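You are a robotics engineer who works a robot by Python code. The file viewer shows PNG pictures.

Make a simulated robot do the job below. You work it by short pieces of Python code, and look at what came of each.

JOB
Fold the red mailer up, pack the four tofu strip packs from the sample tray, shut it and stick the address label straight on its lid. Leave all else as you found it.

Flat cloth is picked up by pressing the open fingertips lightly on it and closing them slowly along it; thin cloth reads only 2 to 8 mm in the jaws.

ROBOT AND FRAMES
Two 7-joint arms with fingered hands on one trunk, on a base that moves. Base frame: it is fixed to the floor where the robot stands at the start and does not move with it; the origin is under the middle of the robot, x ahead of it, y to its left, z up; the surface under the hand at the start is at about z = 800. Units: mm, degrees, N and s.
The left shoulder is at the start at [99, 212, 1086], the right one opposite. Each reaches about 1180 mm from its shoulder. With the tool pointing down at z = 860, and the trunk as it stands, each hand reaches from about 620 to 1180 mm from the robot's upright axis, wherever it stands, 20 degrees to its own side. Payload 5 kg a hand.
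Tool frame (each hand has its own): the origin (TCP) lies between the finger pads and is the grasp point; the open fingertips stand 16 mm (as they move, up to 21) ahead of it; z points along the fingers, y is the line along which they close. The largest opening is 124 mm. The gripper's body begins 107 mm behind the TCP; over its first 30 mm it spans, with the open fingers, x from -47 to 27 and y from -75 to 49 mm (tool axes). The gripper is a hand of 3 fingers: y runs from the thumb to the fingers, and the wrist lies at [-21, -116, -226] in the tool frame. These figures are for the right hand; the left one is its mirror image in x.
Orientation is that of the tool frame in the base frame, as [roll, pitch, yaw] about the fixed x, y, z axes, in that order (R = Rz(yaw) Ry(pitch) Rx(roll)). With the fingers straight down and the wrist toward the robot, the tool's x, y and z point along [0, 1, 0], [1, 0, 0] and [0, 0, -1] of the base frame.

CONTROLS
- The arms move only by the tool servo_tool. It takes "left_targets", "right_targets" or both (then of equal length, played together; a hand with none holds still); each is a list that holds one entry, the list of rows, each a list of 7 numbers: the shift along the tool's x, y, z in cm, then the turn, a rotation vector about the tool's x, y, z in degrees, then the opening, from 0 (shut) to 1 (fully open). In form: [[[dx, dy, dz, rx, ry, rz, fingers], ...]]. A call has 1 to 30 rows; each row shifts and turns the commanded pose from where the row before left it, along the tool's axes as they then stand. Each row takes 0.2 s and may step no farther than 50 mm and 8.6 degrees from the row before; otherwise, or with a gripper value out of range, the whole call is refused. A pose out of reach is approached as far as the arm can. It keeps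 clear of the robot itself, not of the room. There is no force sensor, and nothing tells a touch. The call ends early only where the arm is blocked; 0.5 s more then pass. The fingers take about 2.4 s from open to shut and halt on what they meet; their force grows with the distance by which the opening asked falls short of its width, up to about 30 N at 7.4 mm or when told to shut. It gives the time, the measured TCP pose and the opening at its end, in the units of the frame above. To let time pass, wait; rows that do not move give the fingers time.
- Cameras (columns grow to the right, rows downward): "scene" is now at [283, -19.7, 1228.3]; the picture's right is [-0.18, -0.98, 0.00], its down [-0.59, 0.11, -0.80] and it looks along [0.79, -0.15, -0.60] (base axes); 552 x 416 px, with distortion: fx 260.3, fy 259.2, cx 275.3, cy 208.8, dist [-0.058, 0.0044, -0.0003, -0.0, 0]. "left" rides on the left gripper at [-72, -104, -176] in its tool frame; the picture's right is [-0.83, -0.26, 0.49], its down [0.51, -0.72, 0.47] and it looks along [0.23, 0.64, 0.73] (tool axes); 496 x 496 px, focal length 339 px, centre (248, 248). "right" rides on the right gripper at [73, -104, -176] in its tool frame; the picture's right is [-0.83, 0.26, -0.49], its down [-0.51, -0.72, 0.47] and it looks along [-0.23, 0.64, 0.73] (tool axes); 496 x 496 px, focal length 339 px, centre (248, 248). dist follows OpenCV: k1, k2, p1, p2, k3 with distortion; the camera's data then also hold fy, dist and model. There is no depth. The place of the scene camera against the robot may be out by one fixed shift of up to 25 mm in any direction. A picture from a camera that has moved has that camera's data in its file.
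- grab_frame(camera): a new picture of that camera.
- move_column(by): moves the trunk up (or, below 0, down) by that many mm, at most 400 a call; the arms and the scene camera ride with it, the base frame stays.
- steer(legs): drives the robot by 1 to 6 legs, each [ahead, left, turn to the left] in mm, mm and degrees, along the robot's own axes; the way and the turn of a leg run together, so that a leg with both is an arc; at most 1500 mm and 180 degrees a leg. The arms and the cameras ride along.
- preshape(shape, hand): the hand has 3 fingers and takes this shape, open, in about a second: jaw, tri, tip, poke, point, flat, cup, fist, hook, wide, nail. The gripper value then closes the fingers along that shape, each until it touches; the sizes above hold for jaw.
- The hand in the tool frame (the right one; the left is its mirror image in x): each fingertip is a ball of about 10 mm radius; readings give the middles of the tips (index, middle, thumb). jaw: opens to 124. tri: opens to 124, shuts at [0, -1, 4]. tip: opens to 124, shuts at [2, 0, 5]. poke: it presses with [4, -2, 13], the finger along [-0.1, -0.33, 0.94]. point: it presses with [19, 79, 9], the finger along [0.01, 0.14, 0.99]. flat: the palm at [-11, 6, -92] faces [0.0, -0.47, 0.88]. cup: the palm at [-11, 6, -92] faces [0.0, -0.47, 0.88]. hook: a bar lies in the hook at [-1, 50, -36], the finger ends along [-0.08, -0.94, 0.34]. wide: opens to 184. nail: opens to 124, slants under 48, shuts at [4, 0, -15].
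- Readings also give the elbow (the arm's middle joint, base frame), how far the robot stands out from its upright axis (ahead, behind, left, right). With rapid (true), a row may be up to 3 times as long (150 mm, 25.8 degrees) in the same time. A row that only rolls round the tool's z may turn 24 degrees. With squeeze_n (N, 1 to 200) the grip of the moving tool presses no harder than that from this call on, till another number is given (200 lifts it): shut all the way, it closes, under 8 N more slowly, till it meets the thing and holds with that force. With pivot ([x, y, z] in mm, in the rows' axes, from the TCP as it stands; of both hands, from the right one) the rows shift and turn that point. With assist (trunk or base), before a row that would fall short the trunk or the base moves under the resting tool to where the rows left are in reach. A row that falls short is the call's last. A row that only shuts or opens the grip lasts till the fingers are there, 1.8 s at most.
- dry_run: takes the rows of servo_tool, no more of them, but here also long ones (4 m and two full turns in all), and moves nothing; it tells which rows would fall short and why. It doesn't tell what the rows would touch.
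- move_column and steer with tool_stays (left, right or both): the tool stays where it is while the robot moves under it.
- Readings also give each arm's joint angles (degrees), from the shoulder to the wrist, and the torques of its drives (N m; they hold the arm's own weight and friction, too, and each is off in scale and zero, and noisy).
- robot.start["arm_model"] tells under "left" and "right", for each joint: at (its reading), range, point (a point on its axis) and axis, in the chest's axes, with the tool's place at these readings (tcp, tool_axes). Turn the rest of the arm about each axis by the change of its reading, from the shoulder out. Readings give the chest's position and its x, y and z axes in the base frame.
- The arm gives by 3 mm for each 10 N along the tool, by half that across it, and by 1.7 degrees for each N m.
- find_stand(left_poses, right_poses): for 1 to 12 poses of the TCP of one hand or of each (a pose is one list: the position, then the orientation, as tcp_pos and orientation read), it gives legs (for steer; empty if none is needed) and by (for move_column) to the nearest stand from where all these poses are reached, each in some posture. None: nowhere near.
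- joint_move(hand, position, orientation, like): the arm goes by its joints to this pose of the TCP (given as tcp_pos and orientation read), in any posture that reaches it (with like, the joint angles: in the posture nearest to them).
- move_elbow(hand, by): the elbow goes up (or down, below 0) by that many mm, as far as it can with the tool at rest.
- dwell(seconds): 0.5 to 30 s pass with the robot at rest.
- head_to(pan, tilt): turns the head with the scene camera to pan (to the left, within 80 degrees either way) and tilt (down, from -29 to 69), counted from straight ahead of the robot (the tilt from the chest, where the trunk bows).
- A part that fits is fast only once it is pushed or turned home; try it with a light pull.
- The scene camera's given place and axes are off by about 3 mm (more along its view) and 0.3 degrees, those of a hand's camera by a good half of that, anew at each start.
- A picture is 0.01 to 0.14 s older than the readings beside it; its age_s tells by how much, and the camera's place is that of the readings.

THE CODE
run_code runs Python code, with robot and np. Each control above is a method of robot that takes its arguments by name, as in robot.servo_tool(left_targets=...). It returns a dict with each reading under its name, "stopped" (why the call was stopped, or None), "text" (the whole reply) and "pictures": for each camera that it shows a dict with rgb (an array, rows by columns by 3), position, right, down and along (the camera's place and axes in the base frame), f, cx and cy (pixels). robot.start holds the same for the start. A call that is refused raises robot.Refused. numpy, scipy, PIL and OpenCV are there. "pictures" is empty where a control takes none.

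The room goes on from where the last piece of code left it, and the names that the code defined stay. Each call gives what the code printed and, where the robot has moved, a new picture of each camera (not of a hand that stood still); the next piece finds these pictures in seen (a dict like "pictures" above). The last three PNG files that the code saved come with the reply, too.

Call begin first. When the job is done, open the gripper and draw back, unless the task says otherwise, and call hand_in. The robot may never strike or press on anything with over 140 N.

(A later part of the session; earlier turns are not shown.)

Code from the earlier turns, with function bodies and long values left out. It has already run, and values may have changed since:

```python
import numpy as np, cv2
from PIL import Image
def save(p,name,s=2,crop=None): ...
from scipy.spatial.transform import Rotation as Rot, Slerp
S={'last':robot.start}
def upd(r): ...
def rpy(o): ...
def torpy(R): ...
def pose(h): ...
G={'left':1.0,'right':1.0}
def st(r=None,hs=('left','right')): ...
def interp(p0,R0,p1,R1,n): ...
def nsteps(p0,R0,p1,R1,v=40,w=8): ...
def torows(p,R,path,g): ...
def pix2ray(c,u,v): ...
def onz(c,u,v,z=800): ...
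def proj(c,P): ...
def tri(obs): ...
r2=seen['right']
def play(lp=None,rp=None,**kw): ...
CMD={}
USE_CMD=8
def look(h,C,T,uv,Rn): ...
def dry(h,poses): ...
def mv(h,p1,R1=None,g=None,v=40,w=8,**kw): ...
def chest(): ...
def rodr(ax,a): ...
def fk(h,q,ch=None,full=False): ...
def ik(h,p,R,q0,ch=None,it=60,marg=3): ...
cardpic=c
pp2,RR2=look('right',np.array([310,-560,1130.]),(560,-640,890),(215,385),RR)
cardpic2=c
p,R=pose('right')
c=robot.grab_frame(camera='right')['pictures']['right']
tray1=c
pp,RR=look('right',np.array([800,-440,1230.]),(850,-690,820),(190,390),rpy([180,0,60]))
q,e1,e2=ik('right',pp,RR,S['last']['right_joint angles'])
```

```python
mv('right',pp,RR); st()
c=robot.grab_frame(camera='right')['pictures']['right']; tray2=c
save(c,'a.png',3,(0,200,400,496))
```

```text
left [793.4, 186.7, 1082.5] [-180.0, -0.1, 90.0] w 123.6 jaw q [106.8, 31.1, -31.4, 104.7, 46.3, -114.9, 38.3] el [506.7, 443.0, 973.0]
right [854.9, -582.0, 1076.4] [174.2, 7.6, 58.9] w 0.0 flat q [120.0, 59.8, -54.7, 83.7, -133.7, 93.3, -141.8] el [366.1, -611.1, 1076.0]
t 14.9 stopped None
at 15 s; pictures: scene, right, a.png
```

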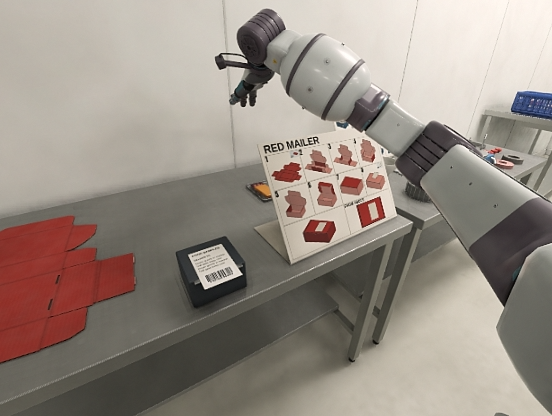

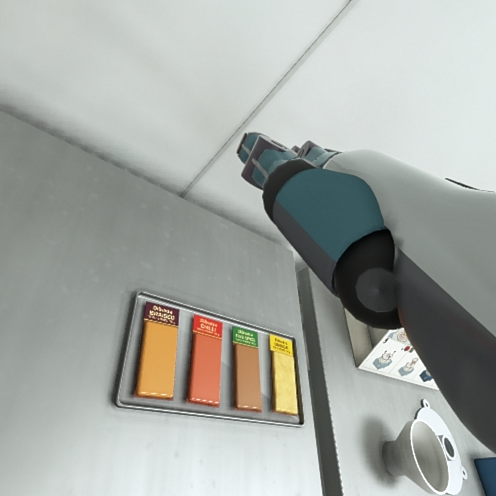

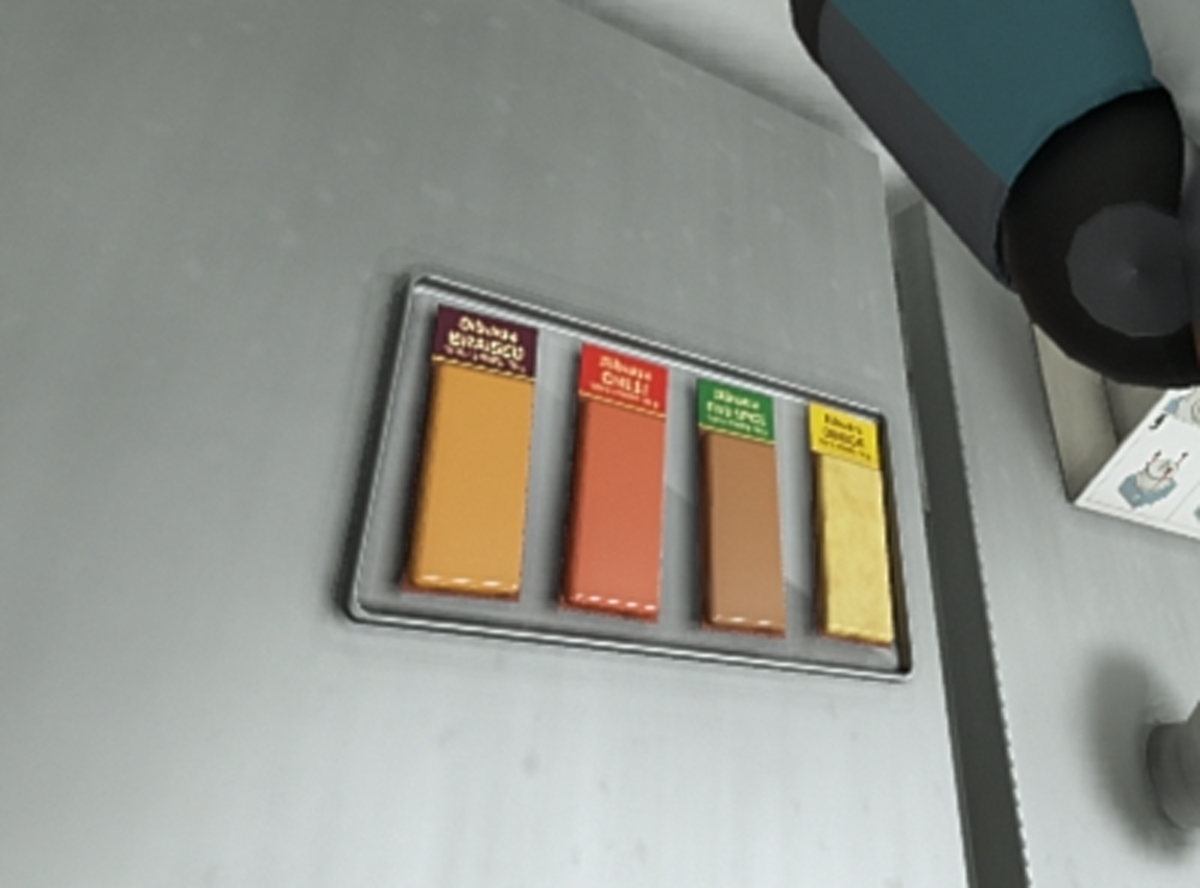

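```python
def z3(u,v,s=3,o=(0,200)): return ((u+0.5)/s-0.5+o[0],(v+0.5)/s-0.5+o[1])
pairs={'p1TL':((508,325),(439,305)),'p1TR':((595,353),(539,330)),'p1BR':((529,581),(519,601)),'p1BL':((430,553),(402,588)),
'p2TL':((636,369),(583,342)),'p2TR':((719,398),(668,368)),'p2BR':((661,628),(657,622)),
'p3TL':((750,413),(697,378)),'p3TR':((830,439),(773,396)),'p3BR':((797,668),(785,637)),
'p4TL':((873,451),(809,402)),'p4TR':((950,477),(875,419)),'p4BR':((919,704),(892,647)),
'trFL':((382,570),(351,617)),'trFR':((941,738),(910,680)),'trBL':((490,295),(416,272))}
TR={}
for k,(a,b) in pairs.items():
    P,e=tri([(tray1,*z3(*a)),(tray2,*z3(*b))]); TR[k]=P; print(k,P.round(1),np.round(e,1))
p,R=pose('right')
mv('right',p+[0,0,90],R)
mv('right',[780,-250,1166],rpy([180,0,90])); st()
print(robot.start['robot x, y, heading'])
```

```text
p1TL [ 977.6 -645.4  808. ] [0.4 0.4]
p1TR [ 966.  -694.9  811.3] [0.1 0.1]
p1BR [ 844.9 -668.7  812.4] [0.2 0.2]
p1BL [ 856.5 -620.2  808.3] [0.1 0.1]
p2TL [ 960.  -719.4  811. ] [0.5 0.5]
p2TR [ 947.6 -769.8  811.4] [0.3 0.3]
p2BR [ 826.6 -738.6  809.5] [0.4 0.4]
p3TL [ 942.4 -790.5  808.3] [0.3 0.3]
p3TR [ 931.  -840.6  811.1] [0.3 0.3]
p3BR [ 809.3 -814.1  809.2] [0.2 0.2]
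p4TL [ 927.7 -870.9  808.1] [0.7 0.7]
p4TR [ 916.1 -923.1  808.8] [0.6 0.6]
p4BR [ 793.1 -883.3  813.5] [0.5 0.5]
trFL [ 848.1 -599.3  809.1] [0.5 0.5]
trFR [ 776.4 -899.6  805.6] [0.5 0.5]
trBL [ 991.4 -633.   813.1] [0.2 0.2]
left [793.7, 186.3, 1082.7] [-180.0, -0.1, 90.0] w 123.6 jaw q [107.3, 31.0, -31.3, 104.6, 46.4, -115.2, 38.3] el [509.1, 442.0, 974.6]
right [781.0, -247.6, 1165.8] [180.0, 0.2, 89.8] w 0.0 flat q [131.1, 47.6, -56.5, 99.9, -110.0, 101.6, -136.1] el [441.5, -545.1, 1131.1]
t 18.4 stopped None
[1.8, 1.5, -0.0]
at 18 s; pictures: scene, right
```

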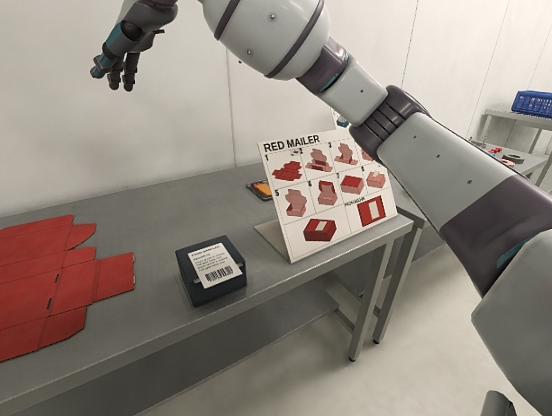

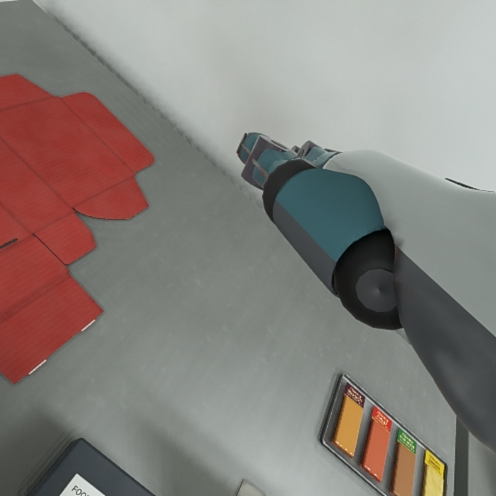

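```python
r=upd(robot.head_to(pan=70,tilt=45))
```

```text
at 21 s; pictures: scene
```

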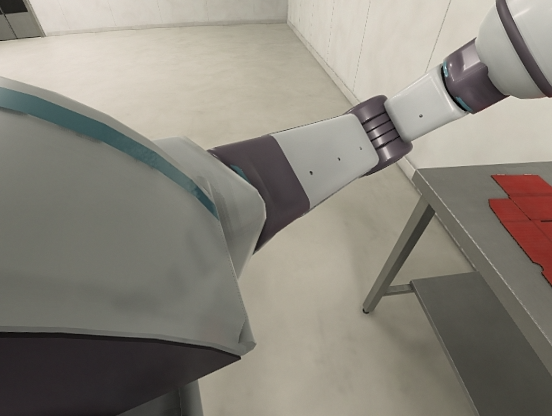

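```python
r=upd(robot.steer(legs=[[75,305,0],[0,0,-13.7]])); CMD.clear()
r=upd(robot.head_to(pan=0,tilt=40))
print(r['text'])
save(r['pictures']['scene'],'a.png',2.5)
```

```text
clock: 27.0
left_tcp_pos: [889.4, 294.8, 1082.7]
left_orientation: [180.0, 0.0, 76.2]
left_gripper_width: 123.6
left_shape: jaw
left_fingertips: [[-9.8, 71.3, 3.9], [16.4, 71.4, 5.1], [0.6, -72.4, 1.5]]
left_joint angles: [107.2, 31.0, -31.3, 104.6, 46.4, -115.1, 38.3]
left_joint torques: [37.24, 5.6, 10.83, 2.13, -0.25, 1.07, 0.39]
left_elbow: [669.9, 611.0, 975.0]
right_tcp_pos: [775.1, -124.8, 1166.2]
right_orientation: [179.8, 0.1, 76.0]
right_gripper_width: 0.0
right_shape: flat
right_fingertips: [[16.0, 119.4, -29.9], [-14.6, 131.0, -23.5], [50.9, 69.3, -57.7]]
right_joint angles: [131.0, 47.7, -56.4, 99.9, -110.0, 101.5, -136.1]
right_joint torques: [43.51, -1.45, 19.03, -1.02, -1.11, -0.99, 0.28]
right_elbow: [371.9, -334.1, 1130.5]
trunk travel left (down, up): [-270.0, 293.0]
robot x, y, heading: [74.8, 303.5, -14.0]
stands out: [926.0, 298.0, 536.0, 641.0]
chest position: [155.4, 281.7, 1094.0]
chest axes: [[0.7819, -0.1922, -0.5931], [0.2387, 0.9711, 0.0], [0.576, -0.1416, 0.8051]]
head pan, tilt: [0.1, 40.0]
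Traceback (most recent call last):
  File "code15", line 5, in <module>
    save(r['pictures']['scene'],'a.png',2.5)
         ~~~~~~~~~~~~~^^^^^^^^^
KeyError: 'scene'
at 27 s; pictures: scene, right, left
```

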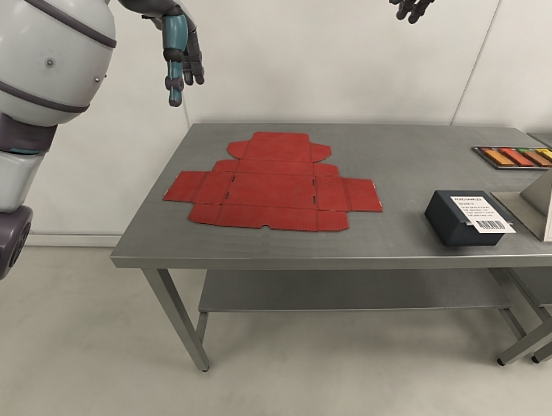

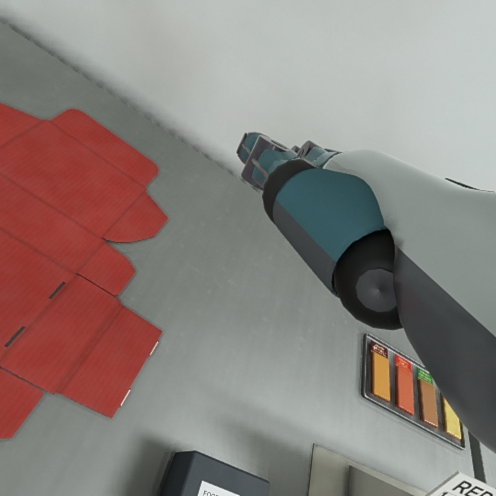

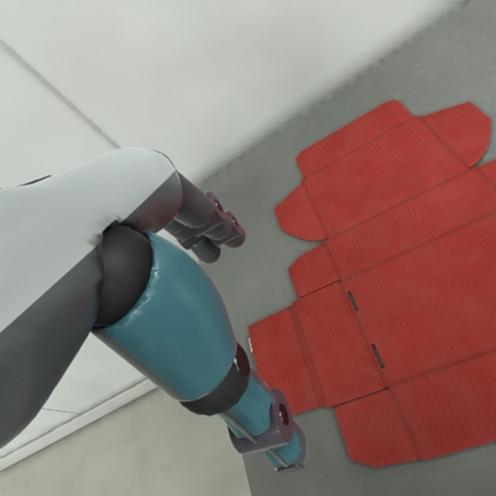

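```python
WO=np.array([74.8,303.5,0]); WR=rpy([0,0,-13.8])
def toW(p): return WR.T@(np.array(p,float)-WO)
def fromW(p): return WR@np.array(p,float)+WO
def pose(h):
    r=S['last']; return toW(r[h+'_tcp_pos']), WR.T@rpy(r[h+'_orientation'])
def chest():
    r=S['last']; A=np.array(r['chest axes']).T; U,_,V=np.linalg.svd(A); return toW(r['chest position']), WR.T@(U@V)
SOFF=np.zeros(3)
def camW(c):
    c=dict(c); c['position']=toW(c['position'])
    for k in ('right','down','along'): c[k]=WR.T@c[k]
    if 'dist' in c: c['position']=c['position']+SOFF
    return c
def grab(n):
    r=robot.grab_frame(camera=n); return camW(r['pictures'][n])
def tips(h):
    p,R=pose(h); return p+np.array(S['last'][h+'_fingertips'])@R.T
def st(hs=('left','right')):
    r=S['last']
    for h in hs:
        p,R=pose(h)
        print(h,p.round(1),torpy(R).round(1),'w',r[h+'_gripper_width'],r[h+'_shape'],'q',np.round(r[h+'_joint angles']).astype(int).tolist(),'el',toW(r[h+'_elbow']).round(),'tips',tips(h).round(1).tolist())
    print('t',r['clock'],'stopped',r['stopped'])
def ortho(c,z,xr,yr,s=2,grid=50):
    xs=np.arange(xr[1],xr[0],-1/s); ys=np.arange(yr[1],yr[0],-1/s)
    X,Y=np.meshgrid(xs,ys,indexing='ij'); P=np.stack([X.ravel(),Y.ravel(),np.full(X.size,z)],1)
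    uv=proj(c,P); bad=((P-c['position'])@c['along'])<=0; uv[bad]=-10
    uv=uv.reshape(*X.shape,2).astype(np.float32)
    im=cv2.remap(c['rgb'],uv[...,0],uv[...,1],cv2.INTER_CUBIC)
    if grid:
        for x in np.arange(np.ceil(xr[0]/grid)*grid,xr[1],grid):
            v=int(round((xr[1]-x)*s)); cv2.putText(im,str(int(x)),(2,v-2),0,0.45,(255,255,0),1)
            for y in np.arange(np.ceil(yr[0]/grid)*grid,yr[1],grid):
                u=int(round((yr[1]-y)*s)); cv2.drawMarker(im,(u,v),(255,255,0),cv2.MARKER_CROSS,7,1)
        for y in np.arange(np.ceil(yr[0]/grid)*grid,yr[1],grid):
            u=int(round((yr[1]-y)*s)); cv2.putText(im,str(int(y)),(u+2,12),0,0.45,(255,255,0),1)
    return im
def sv(im,n): Image.fromarray(im).save(n)
TRW={k:toW(v) for k,v in TR.items()}; print({k:v.round() for k,v in TRW.items()})
r=upd(robot.preshape(shape='flat',hand='left'))
for h,sg in (('left',1),('right',-1)):
    pp,RR=look(h,np.array([800,sg*110,1250.]),(900,sg*20,800),(248+sg*90,370),rpy([180,0,90]))
    print(pp,torpy(RR),dry(h,[(pp,RR)]))
st()
```

```text
{'p1TL': array([1103., -706.,  808.]), 'p1TR': array([1104., -757.,  811.]), 'p1BR': array([ 980., -760.,  812.]), 'p1BL': array([ 979., -711.,  808.]), 'p2TL': array([1104., -782.,  811.]), 'p2TR': array([1104., -834.,  811.]), 'p2BR': array([ 979., -833.,  810.]), 'p3TL': array([1104., -855.,  808.]), 'p3TR': array([1104., -907.,  811.]), 'p3BR': array([ 980., -910.,  809.]), 'p4TL': array([1108., -937.,  808.]), 'p4TR': array([1110., -991.,  809.]), 'p4BR': array([ 981., -981.,  813.]), 'trFL': array([ 966., -692.,  809.]), 'trFR': array([  968., -1001.,   806.]), 'trBL': array([1114., -691.,  813.])}
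[ 893.09144526  105.14485231 1054.33086508] [-176.53369067   20.69847276   85.14760289] every row is in reach
left fingertips at the last pose, as now bent (base frame): [[1070.0, 148.0, 1073.0], [1092.0, 168.0, 1059.0], [1017.0, 134.0, 1125.0]]
[ 893.17057443 -106.07695302 1053.97741517] [-176.53369067  -20.69847276   94.85239711] every row is in reach
right fingertips at the last pose, as now bent (base frame): [[1036.0, -25.0, 1081.0], [1043.0, -53.0, 1064.0], [992.0, 4.0, 1122.0]]
left [ 793.3  185.8 1082.9] [180.    0.   90.2] w 0.0 flat q [107, 31, -31, 105, 46, -115, 38] el [505. 441. 975.] tips [[904.6, 171.0, 1103.9], [919.2, 201.1, 1100.9], [856.8, 124.0, 1138.0]]
right [ 782.3 -249.  1166.2] [1.798e+02 1.000e-01 8.980e+01] w 0.0 flat q [131, 48, -56, 100, -110, 102, -136] el [ 441. -548. 1130.] tips [[901.6, -233.4, 1196.5], [913.1, -264.0, 1190.2], [851.5, -198.2, 1224.1]]
t 27.9 stopped None
at 28 s; pictures: scene, left
```

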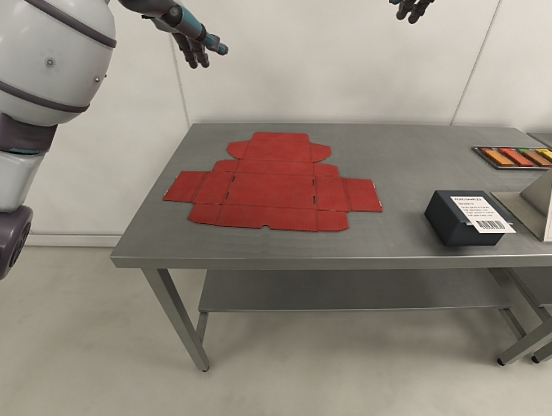

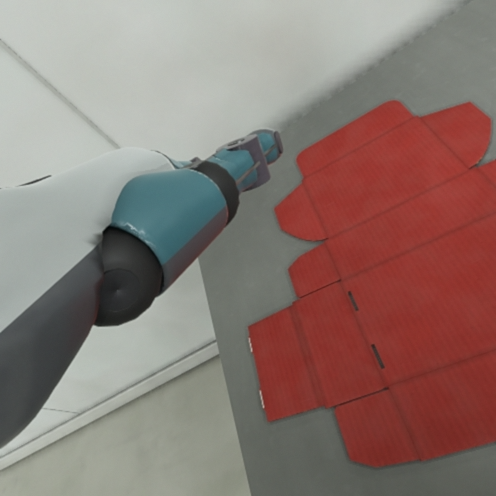

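```python
def cur(h):
    p,R=pose(h)
    if h in CMD and np.linalg.norm(CMD[h][0]-p)<USE_CMD: return CMD[h]
    return p,R
def mv2(L=None,Rr=None,gl=None,gr=None,v=40,w=8,**kw):
    n=1;e={}
    for h,t in (('left',L),('right',Rr)):
        if t is None: continue
        p,R=cur(h); p1=np.array(t[0],float); R1=R if t[1] is None else t[1]
        e[h]=(p,R,p1,R1); n=max(n,nsteps(p,R,p1,R1,v,w))
    if gl is not None: G['left']=gl
    if gr is not None: G['right']=gr
    return play(lp=interp(*e['left'],n) if 'left' in e else None, rp=interp(*e['right'],n) if 'right' in e else None,**kw)
VL=look('left',np.array([790,130,1250.]),(900,20,800),(338,370),rpy([180,0,90]))
VR=look('right',np.array([790,-130,1250.]),(900,-20,800),(158,370),rpy([180,0,90]))
mv2(VL,VR); st()
cl,cr,cs=grab('left'),grab('right'),grab('scene'); B0=(cl,cr,cs)
sv(ortho(cl,803,(650,1280),(-330,350),1.6),'a.png'); sv(ortho(cr,803,(650,1280),(-330,350),1.6),'b.png'); sv(ortho(cs,803,(550,1400),(-600,450),1.1),'c.png')
```

```text
left [ 886.4  117.4 1056. ] [-178.1   22.7   83.7] w 0.0 flat q [107, 29, -34, 88, 61, -92, 39] el [514. 421. 970.] tips [[999.2, 97.1, 1079.9], [1020.4, 124.8, 1068.4], [954.5, 83.2, 1127.5]]
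right [ 887.2 -119.5 1057.1] [-177.9  -22.7   95.9] w 0.0 flat q [118, 38, -54, 88, -106, 80, -135] el [ 493. -486. 1042.] tips [[1006.5, -102.2, 1086.8], [1020.4, -126.5, 1068.7], [955.6, -86.6, 1127.6]]
t 30.7 stopped None
at 31 s; pictures: scene, right, left, a.png, b.png, c.png
```

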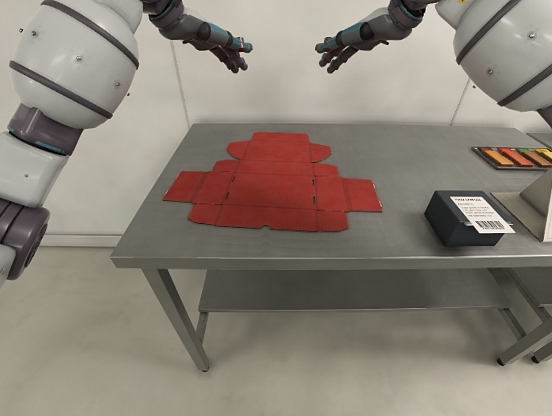

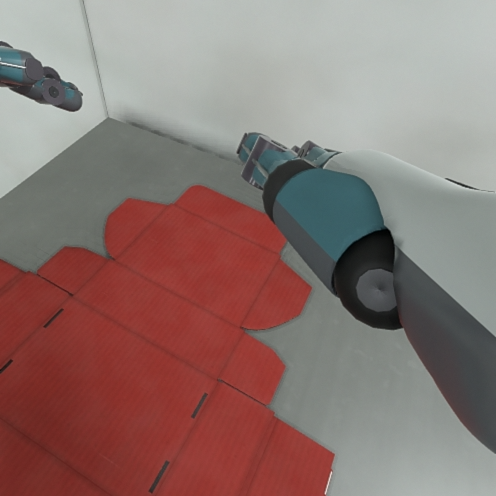

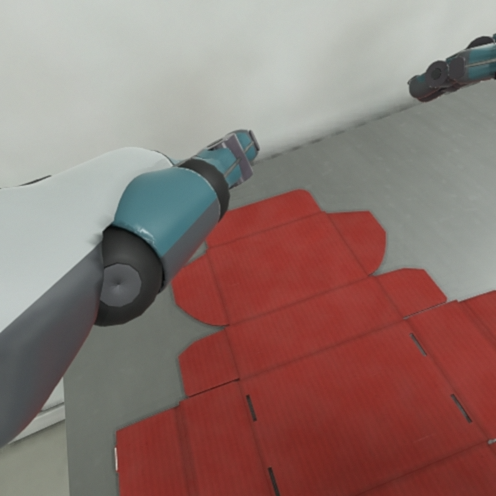

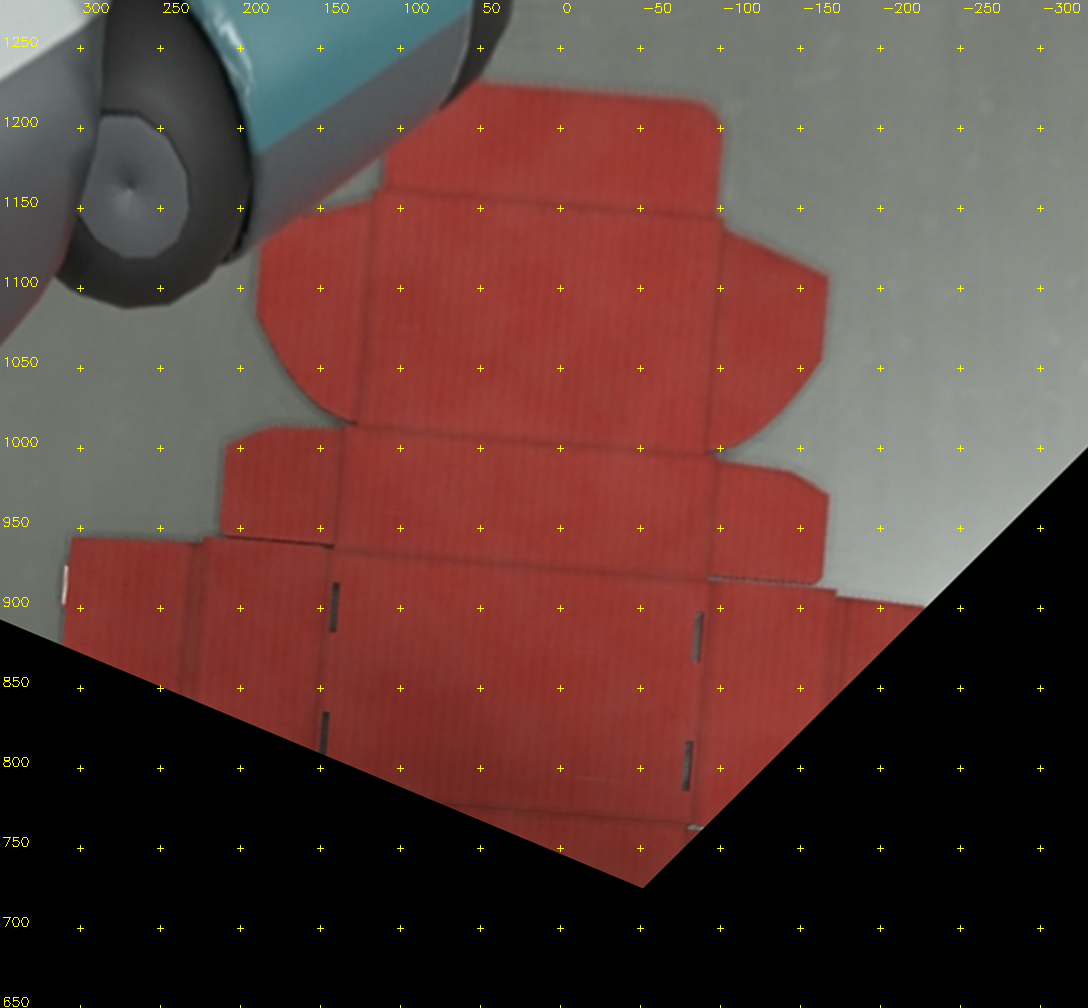

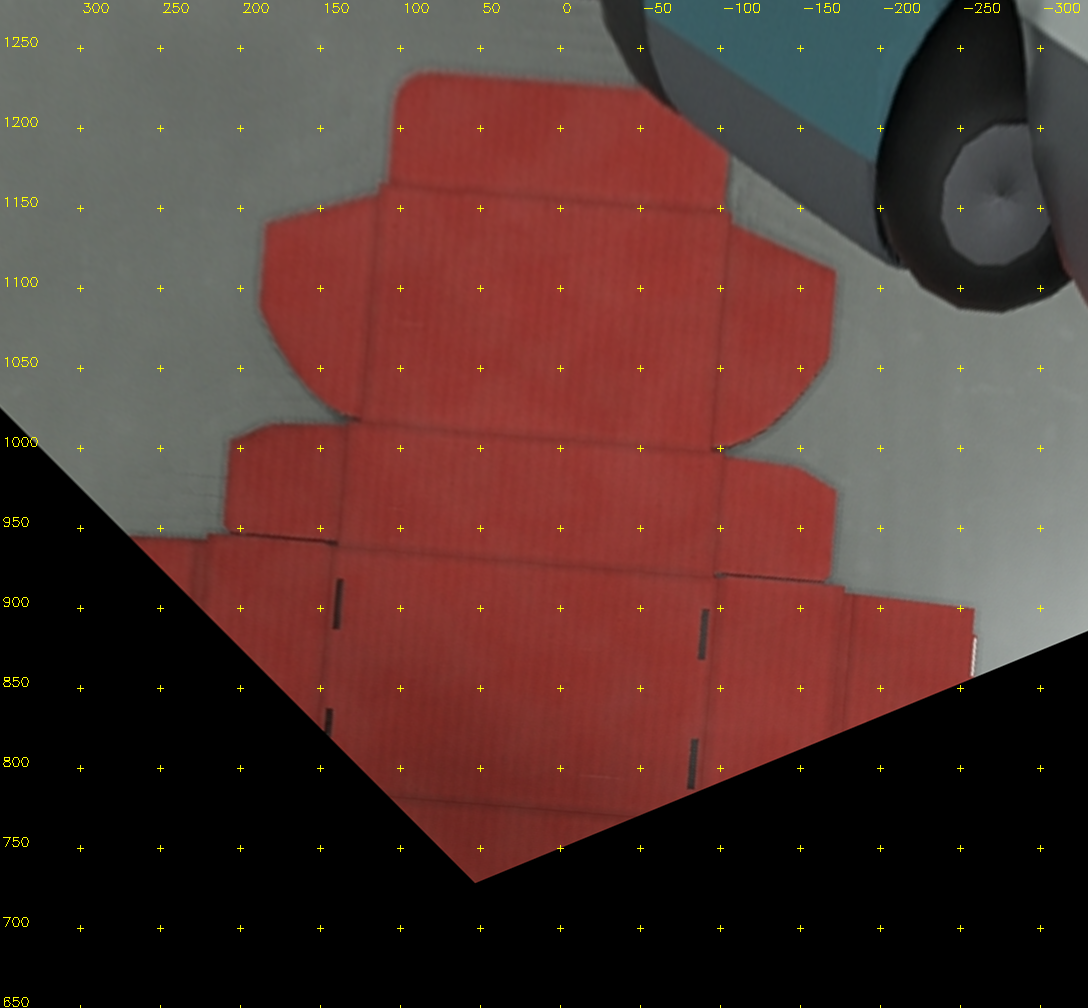

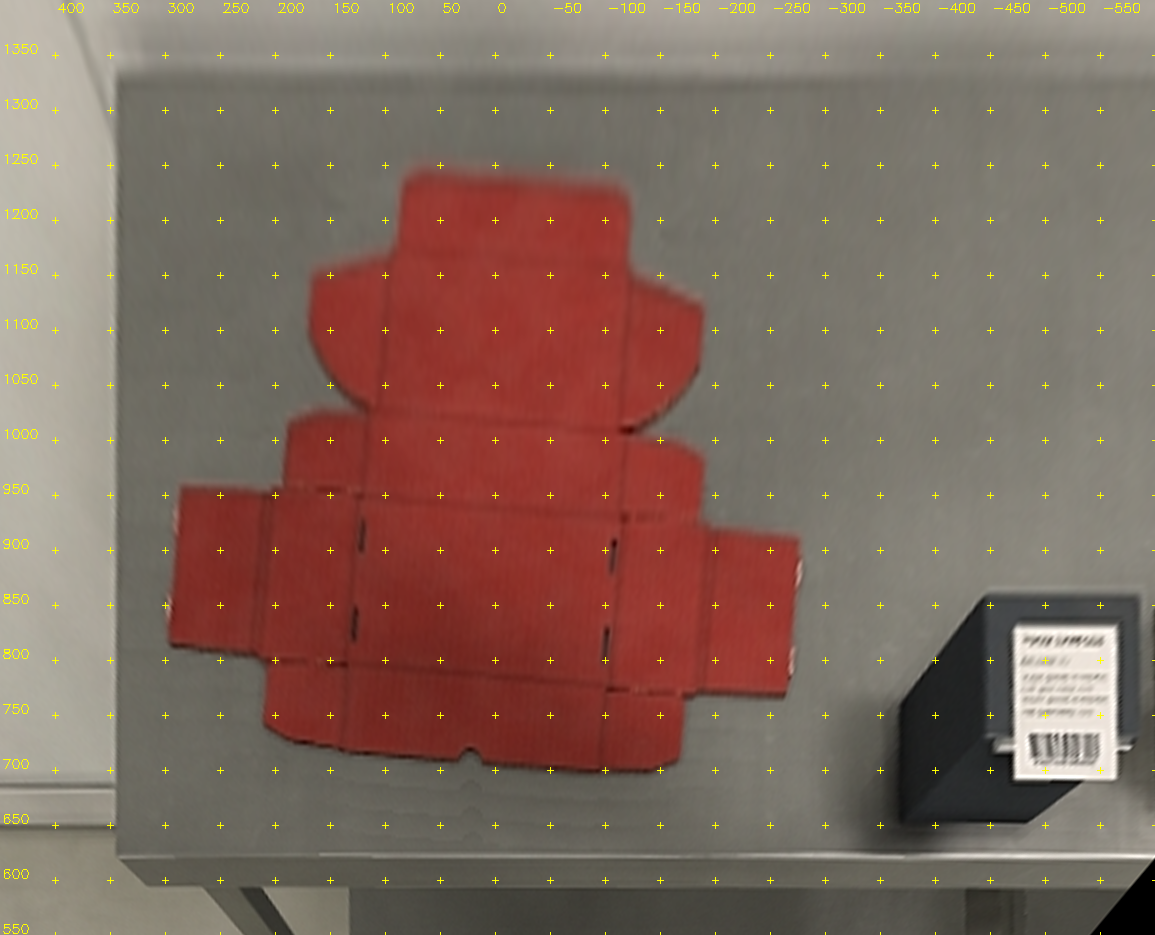

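```python
import time
views=[]
def snap(names=('left','right')):
    for n in names:
        c=grab(n); c['name']=n
        if n!='scene': c['tool']=pose(n)
        views.append(c)
plan=[((720,140,1200),(850,30),90),((760,170,1120),(850,40),115),((700,100,1130),(840,30),70),((800,150,1250),(830,30),100)]
for C,T,yaw in plan:
    L=look('left',np.array(C,float),(T[0],T[1],800),(338,370),rpy([180,0,yaw]))
    Rr=look('right',np.array([C[0],-C[1],C[2]],float),(T[0],T[1],800),(158,370),rpy([180,0,180-yaw]))
    print(L[0].round(),torpy(L[1]).round(),Rr[0].round(),torpy(Rr[1]).round(), (L[0]+L[1]@[15,141,-22]).round(),(Rr[0]+Rr[1]@[-15,141,-22]).round())
    print(dry('left',[L]).split('\n')[0]); print(dry('right',[Rr]).split('\n')[0])
```

```text
[ 831.  122. 1015.] [177.  24.  82.] [ 830.  -96. 1018.] [176. -30. 101.] [ 973.  127. 1035.] [ 972.  -98. 1038.]
every row is in reach
every row is in reach
[845. 143. 923.] [-170.   36.  109.] [ 842. -104.  930.] [-165.  -46.   70.] [976. 201. 911.] [ 976. -153.  909.]
every row is in reach
every row is in reach
[834.  78. 961.] [171.  12.  64.] [832. -47. 966.] [167. -19. 120.] [ 966.   39. 1001.] [ 962.   -7. 1011.]
every row is in reach
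every row is in reach
[ 856.  138. 1041.] [-165.   25.   99.] [ 856. -113. 1043.] [-164.  -32.   82.] [ 995.  166. 1020.] [ 996. -136. 1020.]
every row is in reach
every row is in reach
at 31 s; pictures: scene
```

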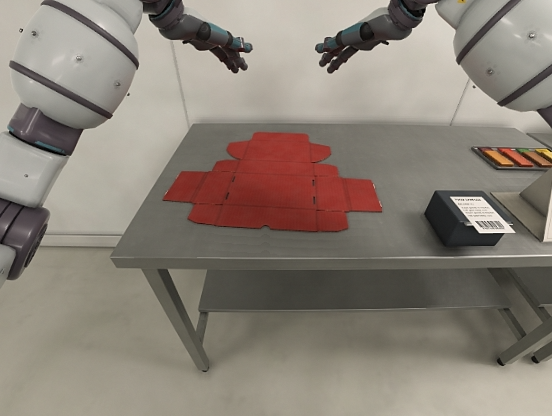

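```python
plan=[((720,140,1200),(850,30),90),((760,170,1140),(850,40),110),((700,200,1130),(840,30),70),((780,150,1270),(800,30),100)]
snap(('left','right','scene'))
for C,T,yaw in plan:
    L=look('left',np.array(C,float),(T[0],T[1],800),(338,370),rpy([180,0,yaw]))
    Rr=look('right',np.array([C[0],-C[1]+30,C[2]],float),(T[0],T[1],800),(158,370),rpy([180,0,180-yaw]))
    mv2(L,Rr); upd(robot.dwell(seconds=0.5)); snap(('left','right','scene'))
st()
ims=[v['rgb'] for v in views if v['name']!='scene']
sv(np.vstack([np.hstack(ims[2:6]),np.hstack(ims[6:10])]),'a.png')
```

```text
left [ 830.4  140.  1059.4] [-163.2   24.4   99.1] w 0.0 flat q [108, 32, -34, 91, 68, -103, 55] el [504. 450. 979.] tips [[949.8, 140.5, 1058.5], [960.5, 169.1, 1039.5], [918.3, 121.9, 1113.2]]
right [ 829.7  -99.4 1058.6] [-162.7  -27.9   81. ] w 0.0 flat q [118, 39, -54, 92, -99, 87, -118] el [ 490. -493. 1046.] tips [[953.7, -101.4, 1059.9], [959.3, -125.1, 1037.2], [916.5, -83.9, 1112.9]]
t 40.3 stopped None
at 40 s; pictures: scene, right, left, a.png
```

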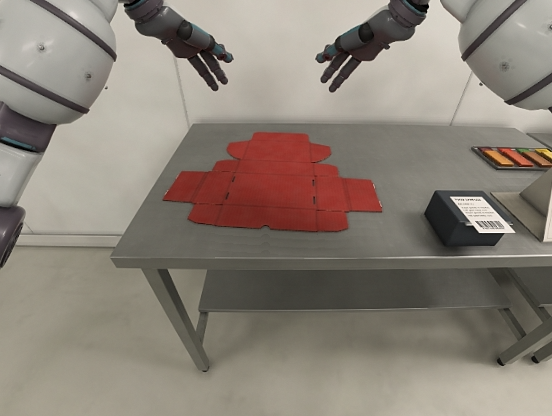

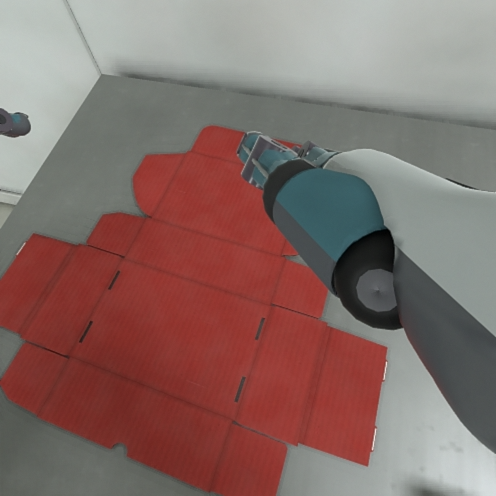

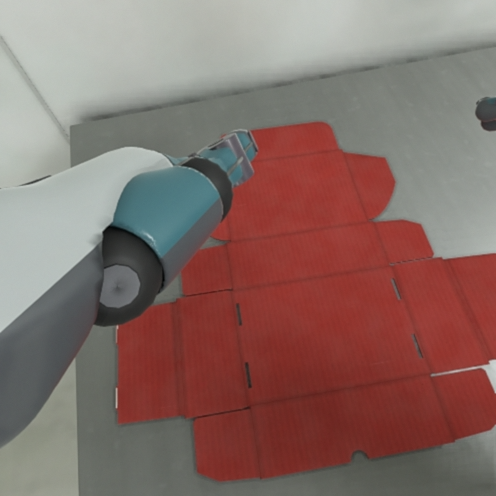

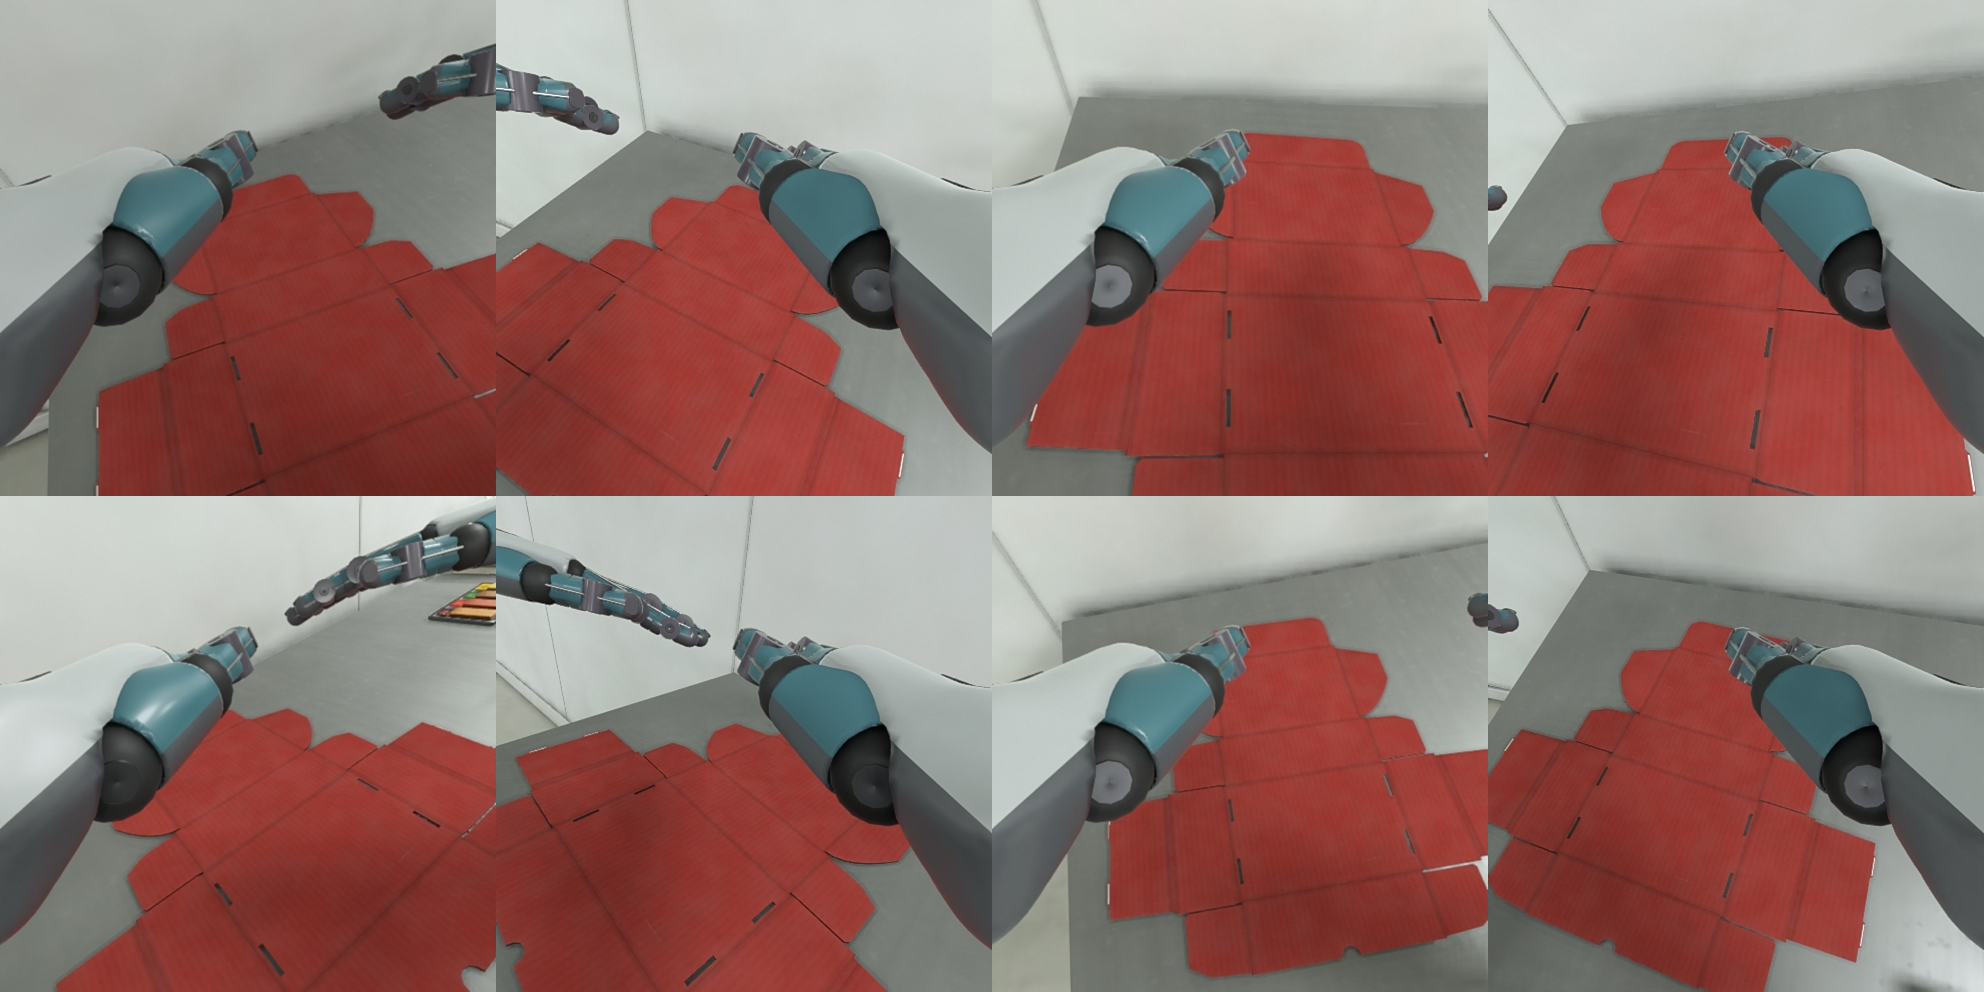

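```python
from scipy.optimize import least_squares
slots0=np.array([[902,140,799],[820,146,799],[883,-88,799],[801,-82,799.]])
def slotpix(c,P):
    uv=proj(c,P)[0]
    d=np.array([np.cos(np.radians(-4.5)),np.sin(np.radians(-4.5)),0])
    a,b=proj(c,[P-22*d,P+22*d])
    if min(*a,*b)<8 or max(a[0],b[0])>c['rgb'].shape[1]-8 or max(a[1],b[1])>c['rgb'].shape[0]-8: return None
    m=np.zeros(c['rgb'].shape[:2],np.uint8); cv2.line(m,tuple(a.round().astype(int)),tuple(b.round().astype(int)),1,13 if 'dist' not in c else 7)
    im=c['rgb'].astype(float); red=im[...,0]-0.5*(im[...,1]+im[...,2])
    bg=np.median(red[m>0]); w=np.clip((bg-red)/bg-0.3,0,1)*m
    if w.sum()<3: return None
    vv,uu=np.nonzero(w); return np.array([(uu*w[vv,uu]).sum(),(vv*w[vv,uu]).sum()])/w.sum()
obs=[]
for i,c in enumerate(views):
    for j in range(4):
        P=slots0[j]+(np.array([11,-13,3]) if c['name']=='scene' else 0)
        uv=slotpix(c,P)
        if uv is not None: obs.append((i,j,uv))
def corr(c,x):
    c=dict(c); M=np.stack([c['right'],c['down'],c['along']],1)
    if 'dist' in c: c['position']=c['position']+x[:3]
    else: c['position']=c['position']+M@x[:3]
    M=M@Rot.from_rotvec(np.radians(x[3:6])).as_matrix()
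    c['right'],c['down'],c['along']=M.T; return c
def res(x,pri=True):
    P=x[:12].reshape(4,3); X={'left':x[12:18],'right':x[18:24],'scene':x[24:30]}
    o=[ (proj(corr(views[i],X[views[i]['name']]),P[j])[0]-uv)/0.5 for i,j,uv in obs]
    o=np.concatenate(o)
    if not pri: return o*0.5
    return np.r_[o,x[12:15]/1.5,x[15:18]/0.2,x[18:21]/1.5,x[21:24]/0.2,x[24:27]/15,x[27:30]/0.3,(P[:,2]-P[:,2].mean())/0.2]
sol=least_squares(res,np.r_[slots0.ravel(),np.zeros(18)],loss='soft_l1')
print(len(obs),sol.x[:12].reshape(4,3).round(1),sol.x[12:].reshape(3,6).round(2),res(sol.x,False).std())
print(np.abs(res(sol.x,False)).max())
```

```text
35 [[899.8 140.3 805.7]
 [819.5 147.  805.7]
 [881.1 -86.  805.6]
 [801.  -79.4 805.7]] [[ 0.61 -0.2  -0.8  -0.03  0.02 -0.06]
 [-2.88  0.52  2.1  -0.08 -0.12  0.12]
 [ 0.    0.    0.    0.    0.    0.  ]] 0.36875280842882335
1.080344184883586
at 40 s; pictures: none, as the robot has not moved
```

```python
obs=[o for o in obs if views[o[0]]['name']!='scene']
def slotpix_s(c,P):
    a,b=proj(c,[P-[20,0,0],P+[20,0,0]])
    m=np.zeros(c['rgb'].shape[:2],np.uint8); cv2.line(m,tuple(a.round().astype(int)),tuple(b.round().astype(int)),1,5)
    red=c['rgb'][...,0].astype(float); bg=np.median(red[m>0]); w=np.clip((bg-red)/bg-0.15,0,1)*m
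    vv,uu=np.nonzero(w); return np.array([(uu*w[vv,uu]).sum(),(vv*w[vv,uu]).sum()])/w.sum()
for i,c in enumerate(views):
    if c['name']=='scene':
        for j,P in enumerate([(913,121),(832,128),(894,-108),(815,-101)]): obs.append((i,j,slotpix_s(c,np.array([*P,803.]))))
sol=least_squares(res,np.r_[slots0.ravel(),np.zeros(18)],loss='soft_l1')
print(len(obs),sol.x[:12].reshape(4,3).round(1),sol.x[12:].reshape(3,6).round(2),res(sol.x,False).std())
XC={'left':sol.x[12:18],'right':sol.x[18:24],'scene':sol.x[24:30]}
def grab(n):
    r=robot.grab_frame(camera=n); return corr(camW(r['pictures'][n]),XC[n])
SL=sol.x[:12].reshape(4,3); Bc=SL.mean(0); d=(SL[0]+SL[1]-SL[2]-SL[3]); Bth=np.degrees(np.arctan2(-d[0],d[1])); print(Bc,Bth)
def reframe(c,o,R):
    c=dict(c); c['position']=R.T@(c['position']-o)
    for k in ('right','down','along'): c[k]=R.T@c[k]
    return c
BR=rpy([0,0,Bth])
ims=[]
for i in (12,13):
    c=reframe(corr(views[i],XC[views[i]['name']]),Bc,BR); ims.append(ortho(c,0,(-180,400),(-310,310),2,grid=20))
sv(ims[0],'a.png'); sv(ims[1],'b.png')
```

```text
55 [[899.6 140.3 805.7]
 [819.5 147.  805.7]
 [881.1 -86.1 805.7]
 [801.1 -79.4 805.7]] [[ 0.62 -0.13 -0.74 -0.03  0.02 -0.09]
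 [-2.87  0.5   2.14 -0.08 -0.13  0.1 ]
 [-9.06 18.89 -2.07  0.08 -0.1   0.31]] 0.30348073025619093
[850.33132896  30.45279228 805.69676164] -4.668343253213073
at 40 s; pictures: a.png, b.png
```

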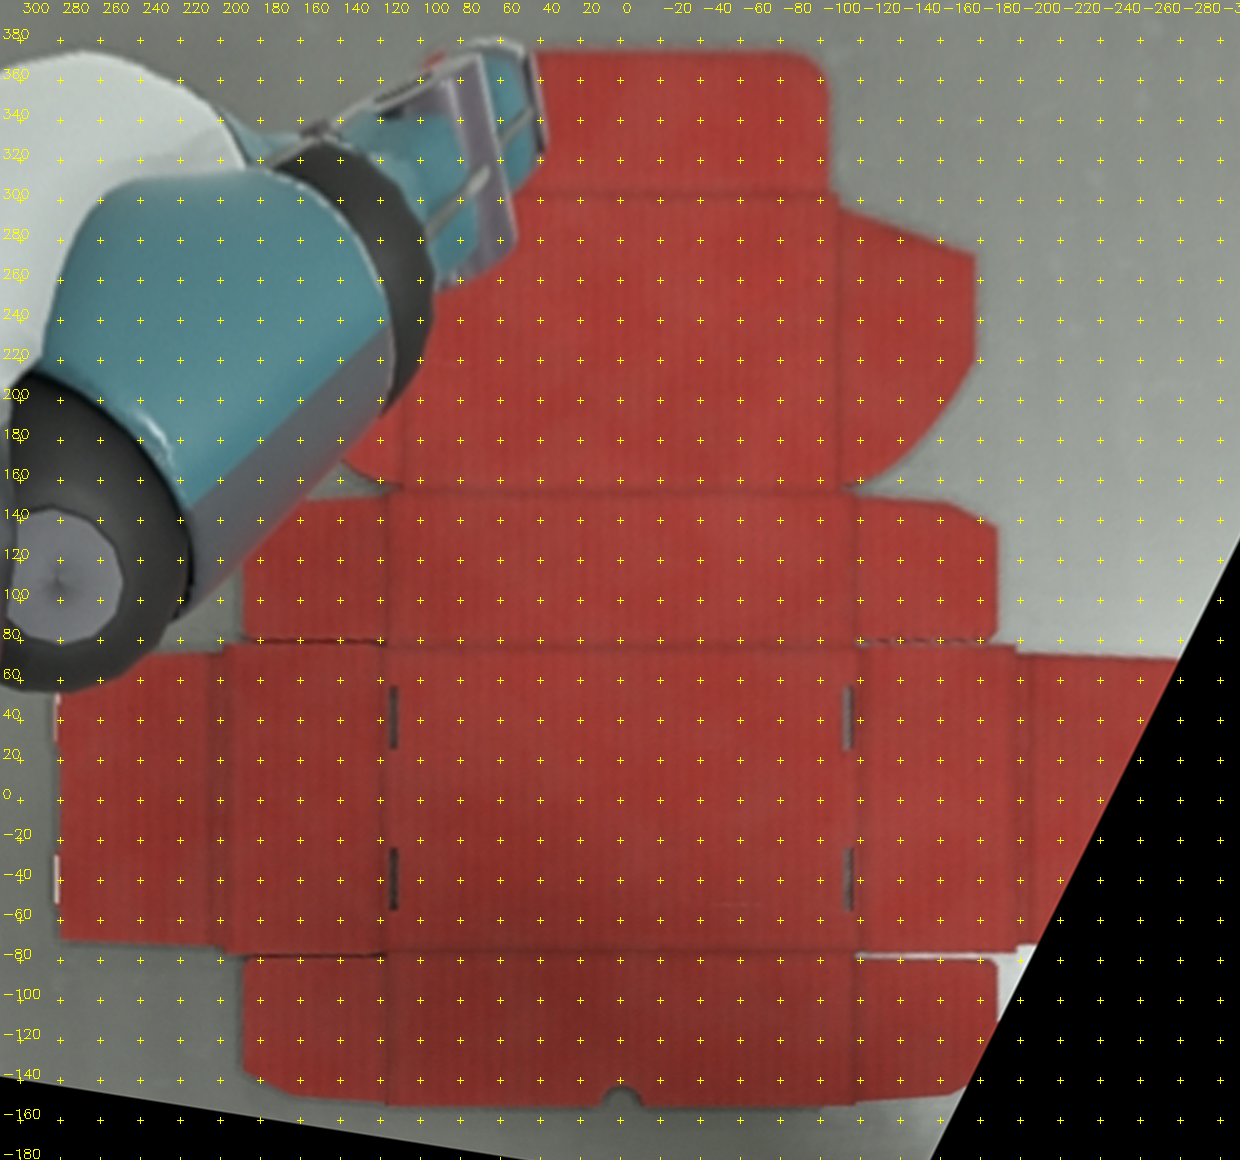

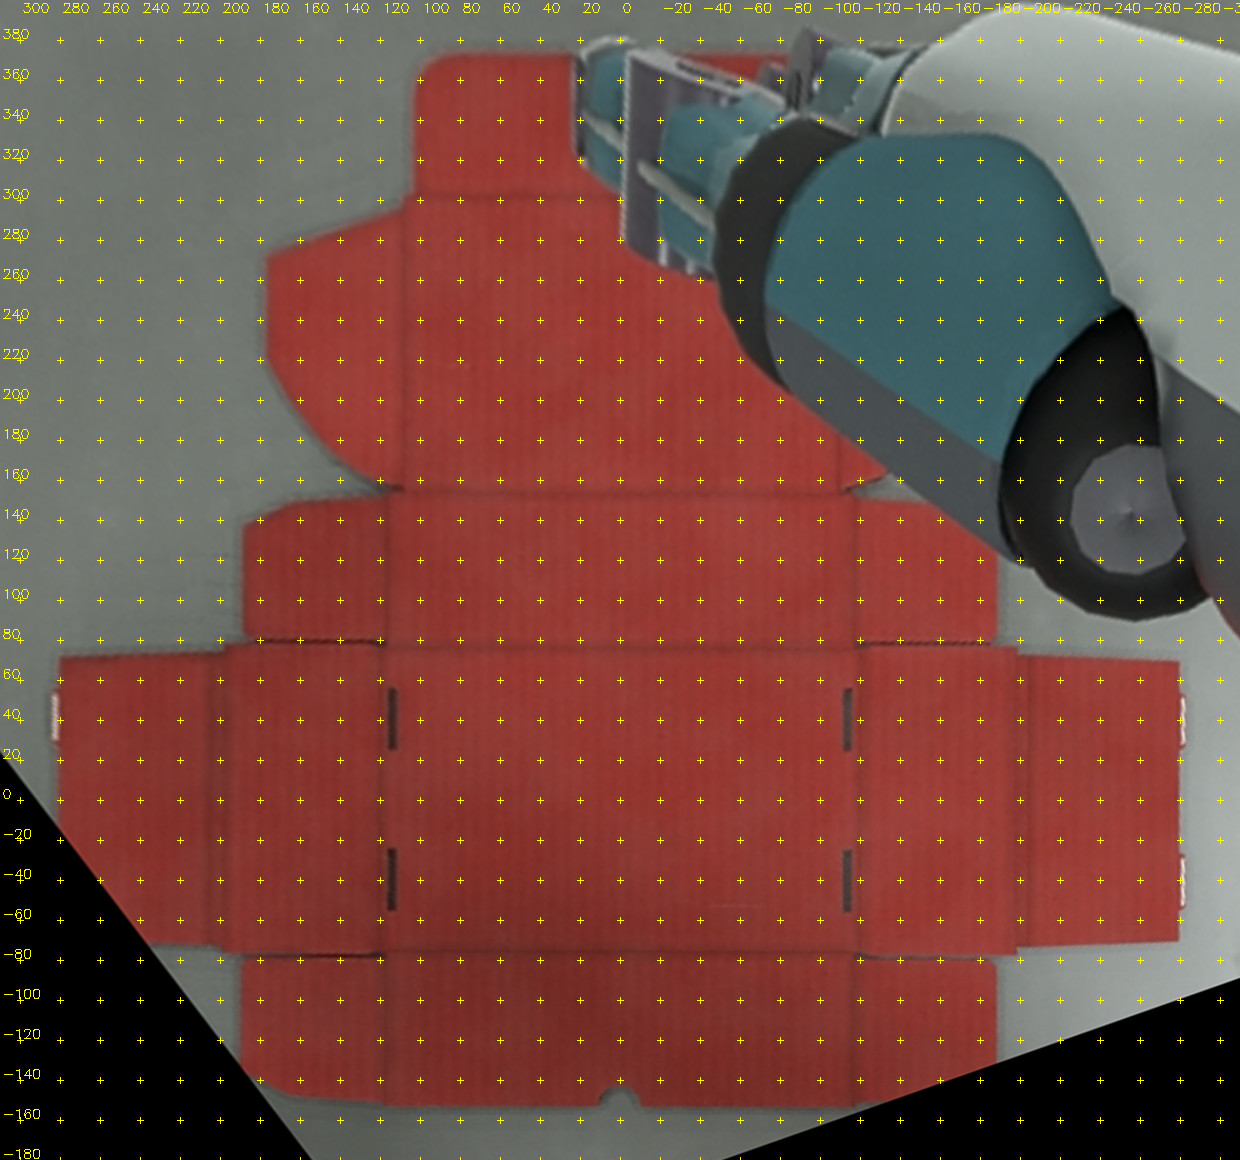

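```python
def reach(h,p,R,q0=None):
    q,e1,e2=ik(h,np.array(p,float),R,q0 if q0 is not None else S['last'][h+'_joint angles']); return np.round(q).astype(int).tolist(),round(e1,1),round(e2,1)
Rd=rpy([180,0,90])
for yaw,pit in ((60,30),(70,45),(50,45),(90,45)):
    L=look('left',np.array([760,160,1030.]),(850,-150,1000),(370,330),rpy([180,pit,yaw]))
    print(L[0].round(),torpy(L[1]).round(),(L[0]+L[1]@[15,141,-22]).round(),reach('left',*L), dry('left',[L]).split('\n')[0])
```

```text
[880. -14. 985.] [115.  53.  18.] [1005.  -15. 1055.] ([77, 15, -15, 87, 94, -49, 1], np.float64(0.0), np.float64(0.0)) every row is in reach
[872. -15. 969.] [117.  67.  21.] [1010.   -9. 1009.] ([74, 15, -15, 91, 88, -48, 19], np.float64(0.0), np.float64(0.0)) every row is in reach
[878. -15. 979.] [115.  58.  19.] [1008.  -12. 1039.] ([76, 15, -15, 88, 92, -48, 7], np.float64(0.2), np.float64(0.0)) every row is in reach
[865. -17. 961.] [120.  76.  25.] [1007.   -7.  979.] ([72, 16, -15, 93, 84, -48, 31], np.float64(0.0), np.float64(0.0)) every row is in reach
at 40 s; pictures: scene
```

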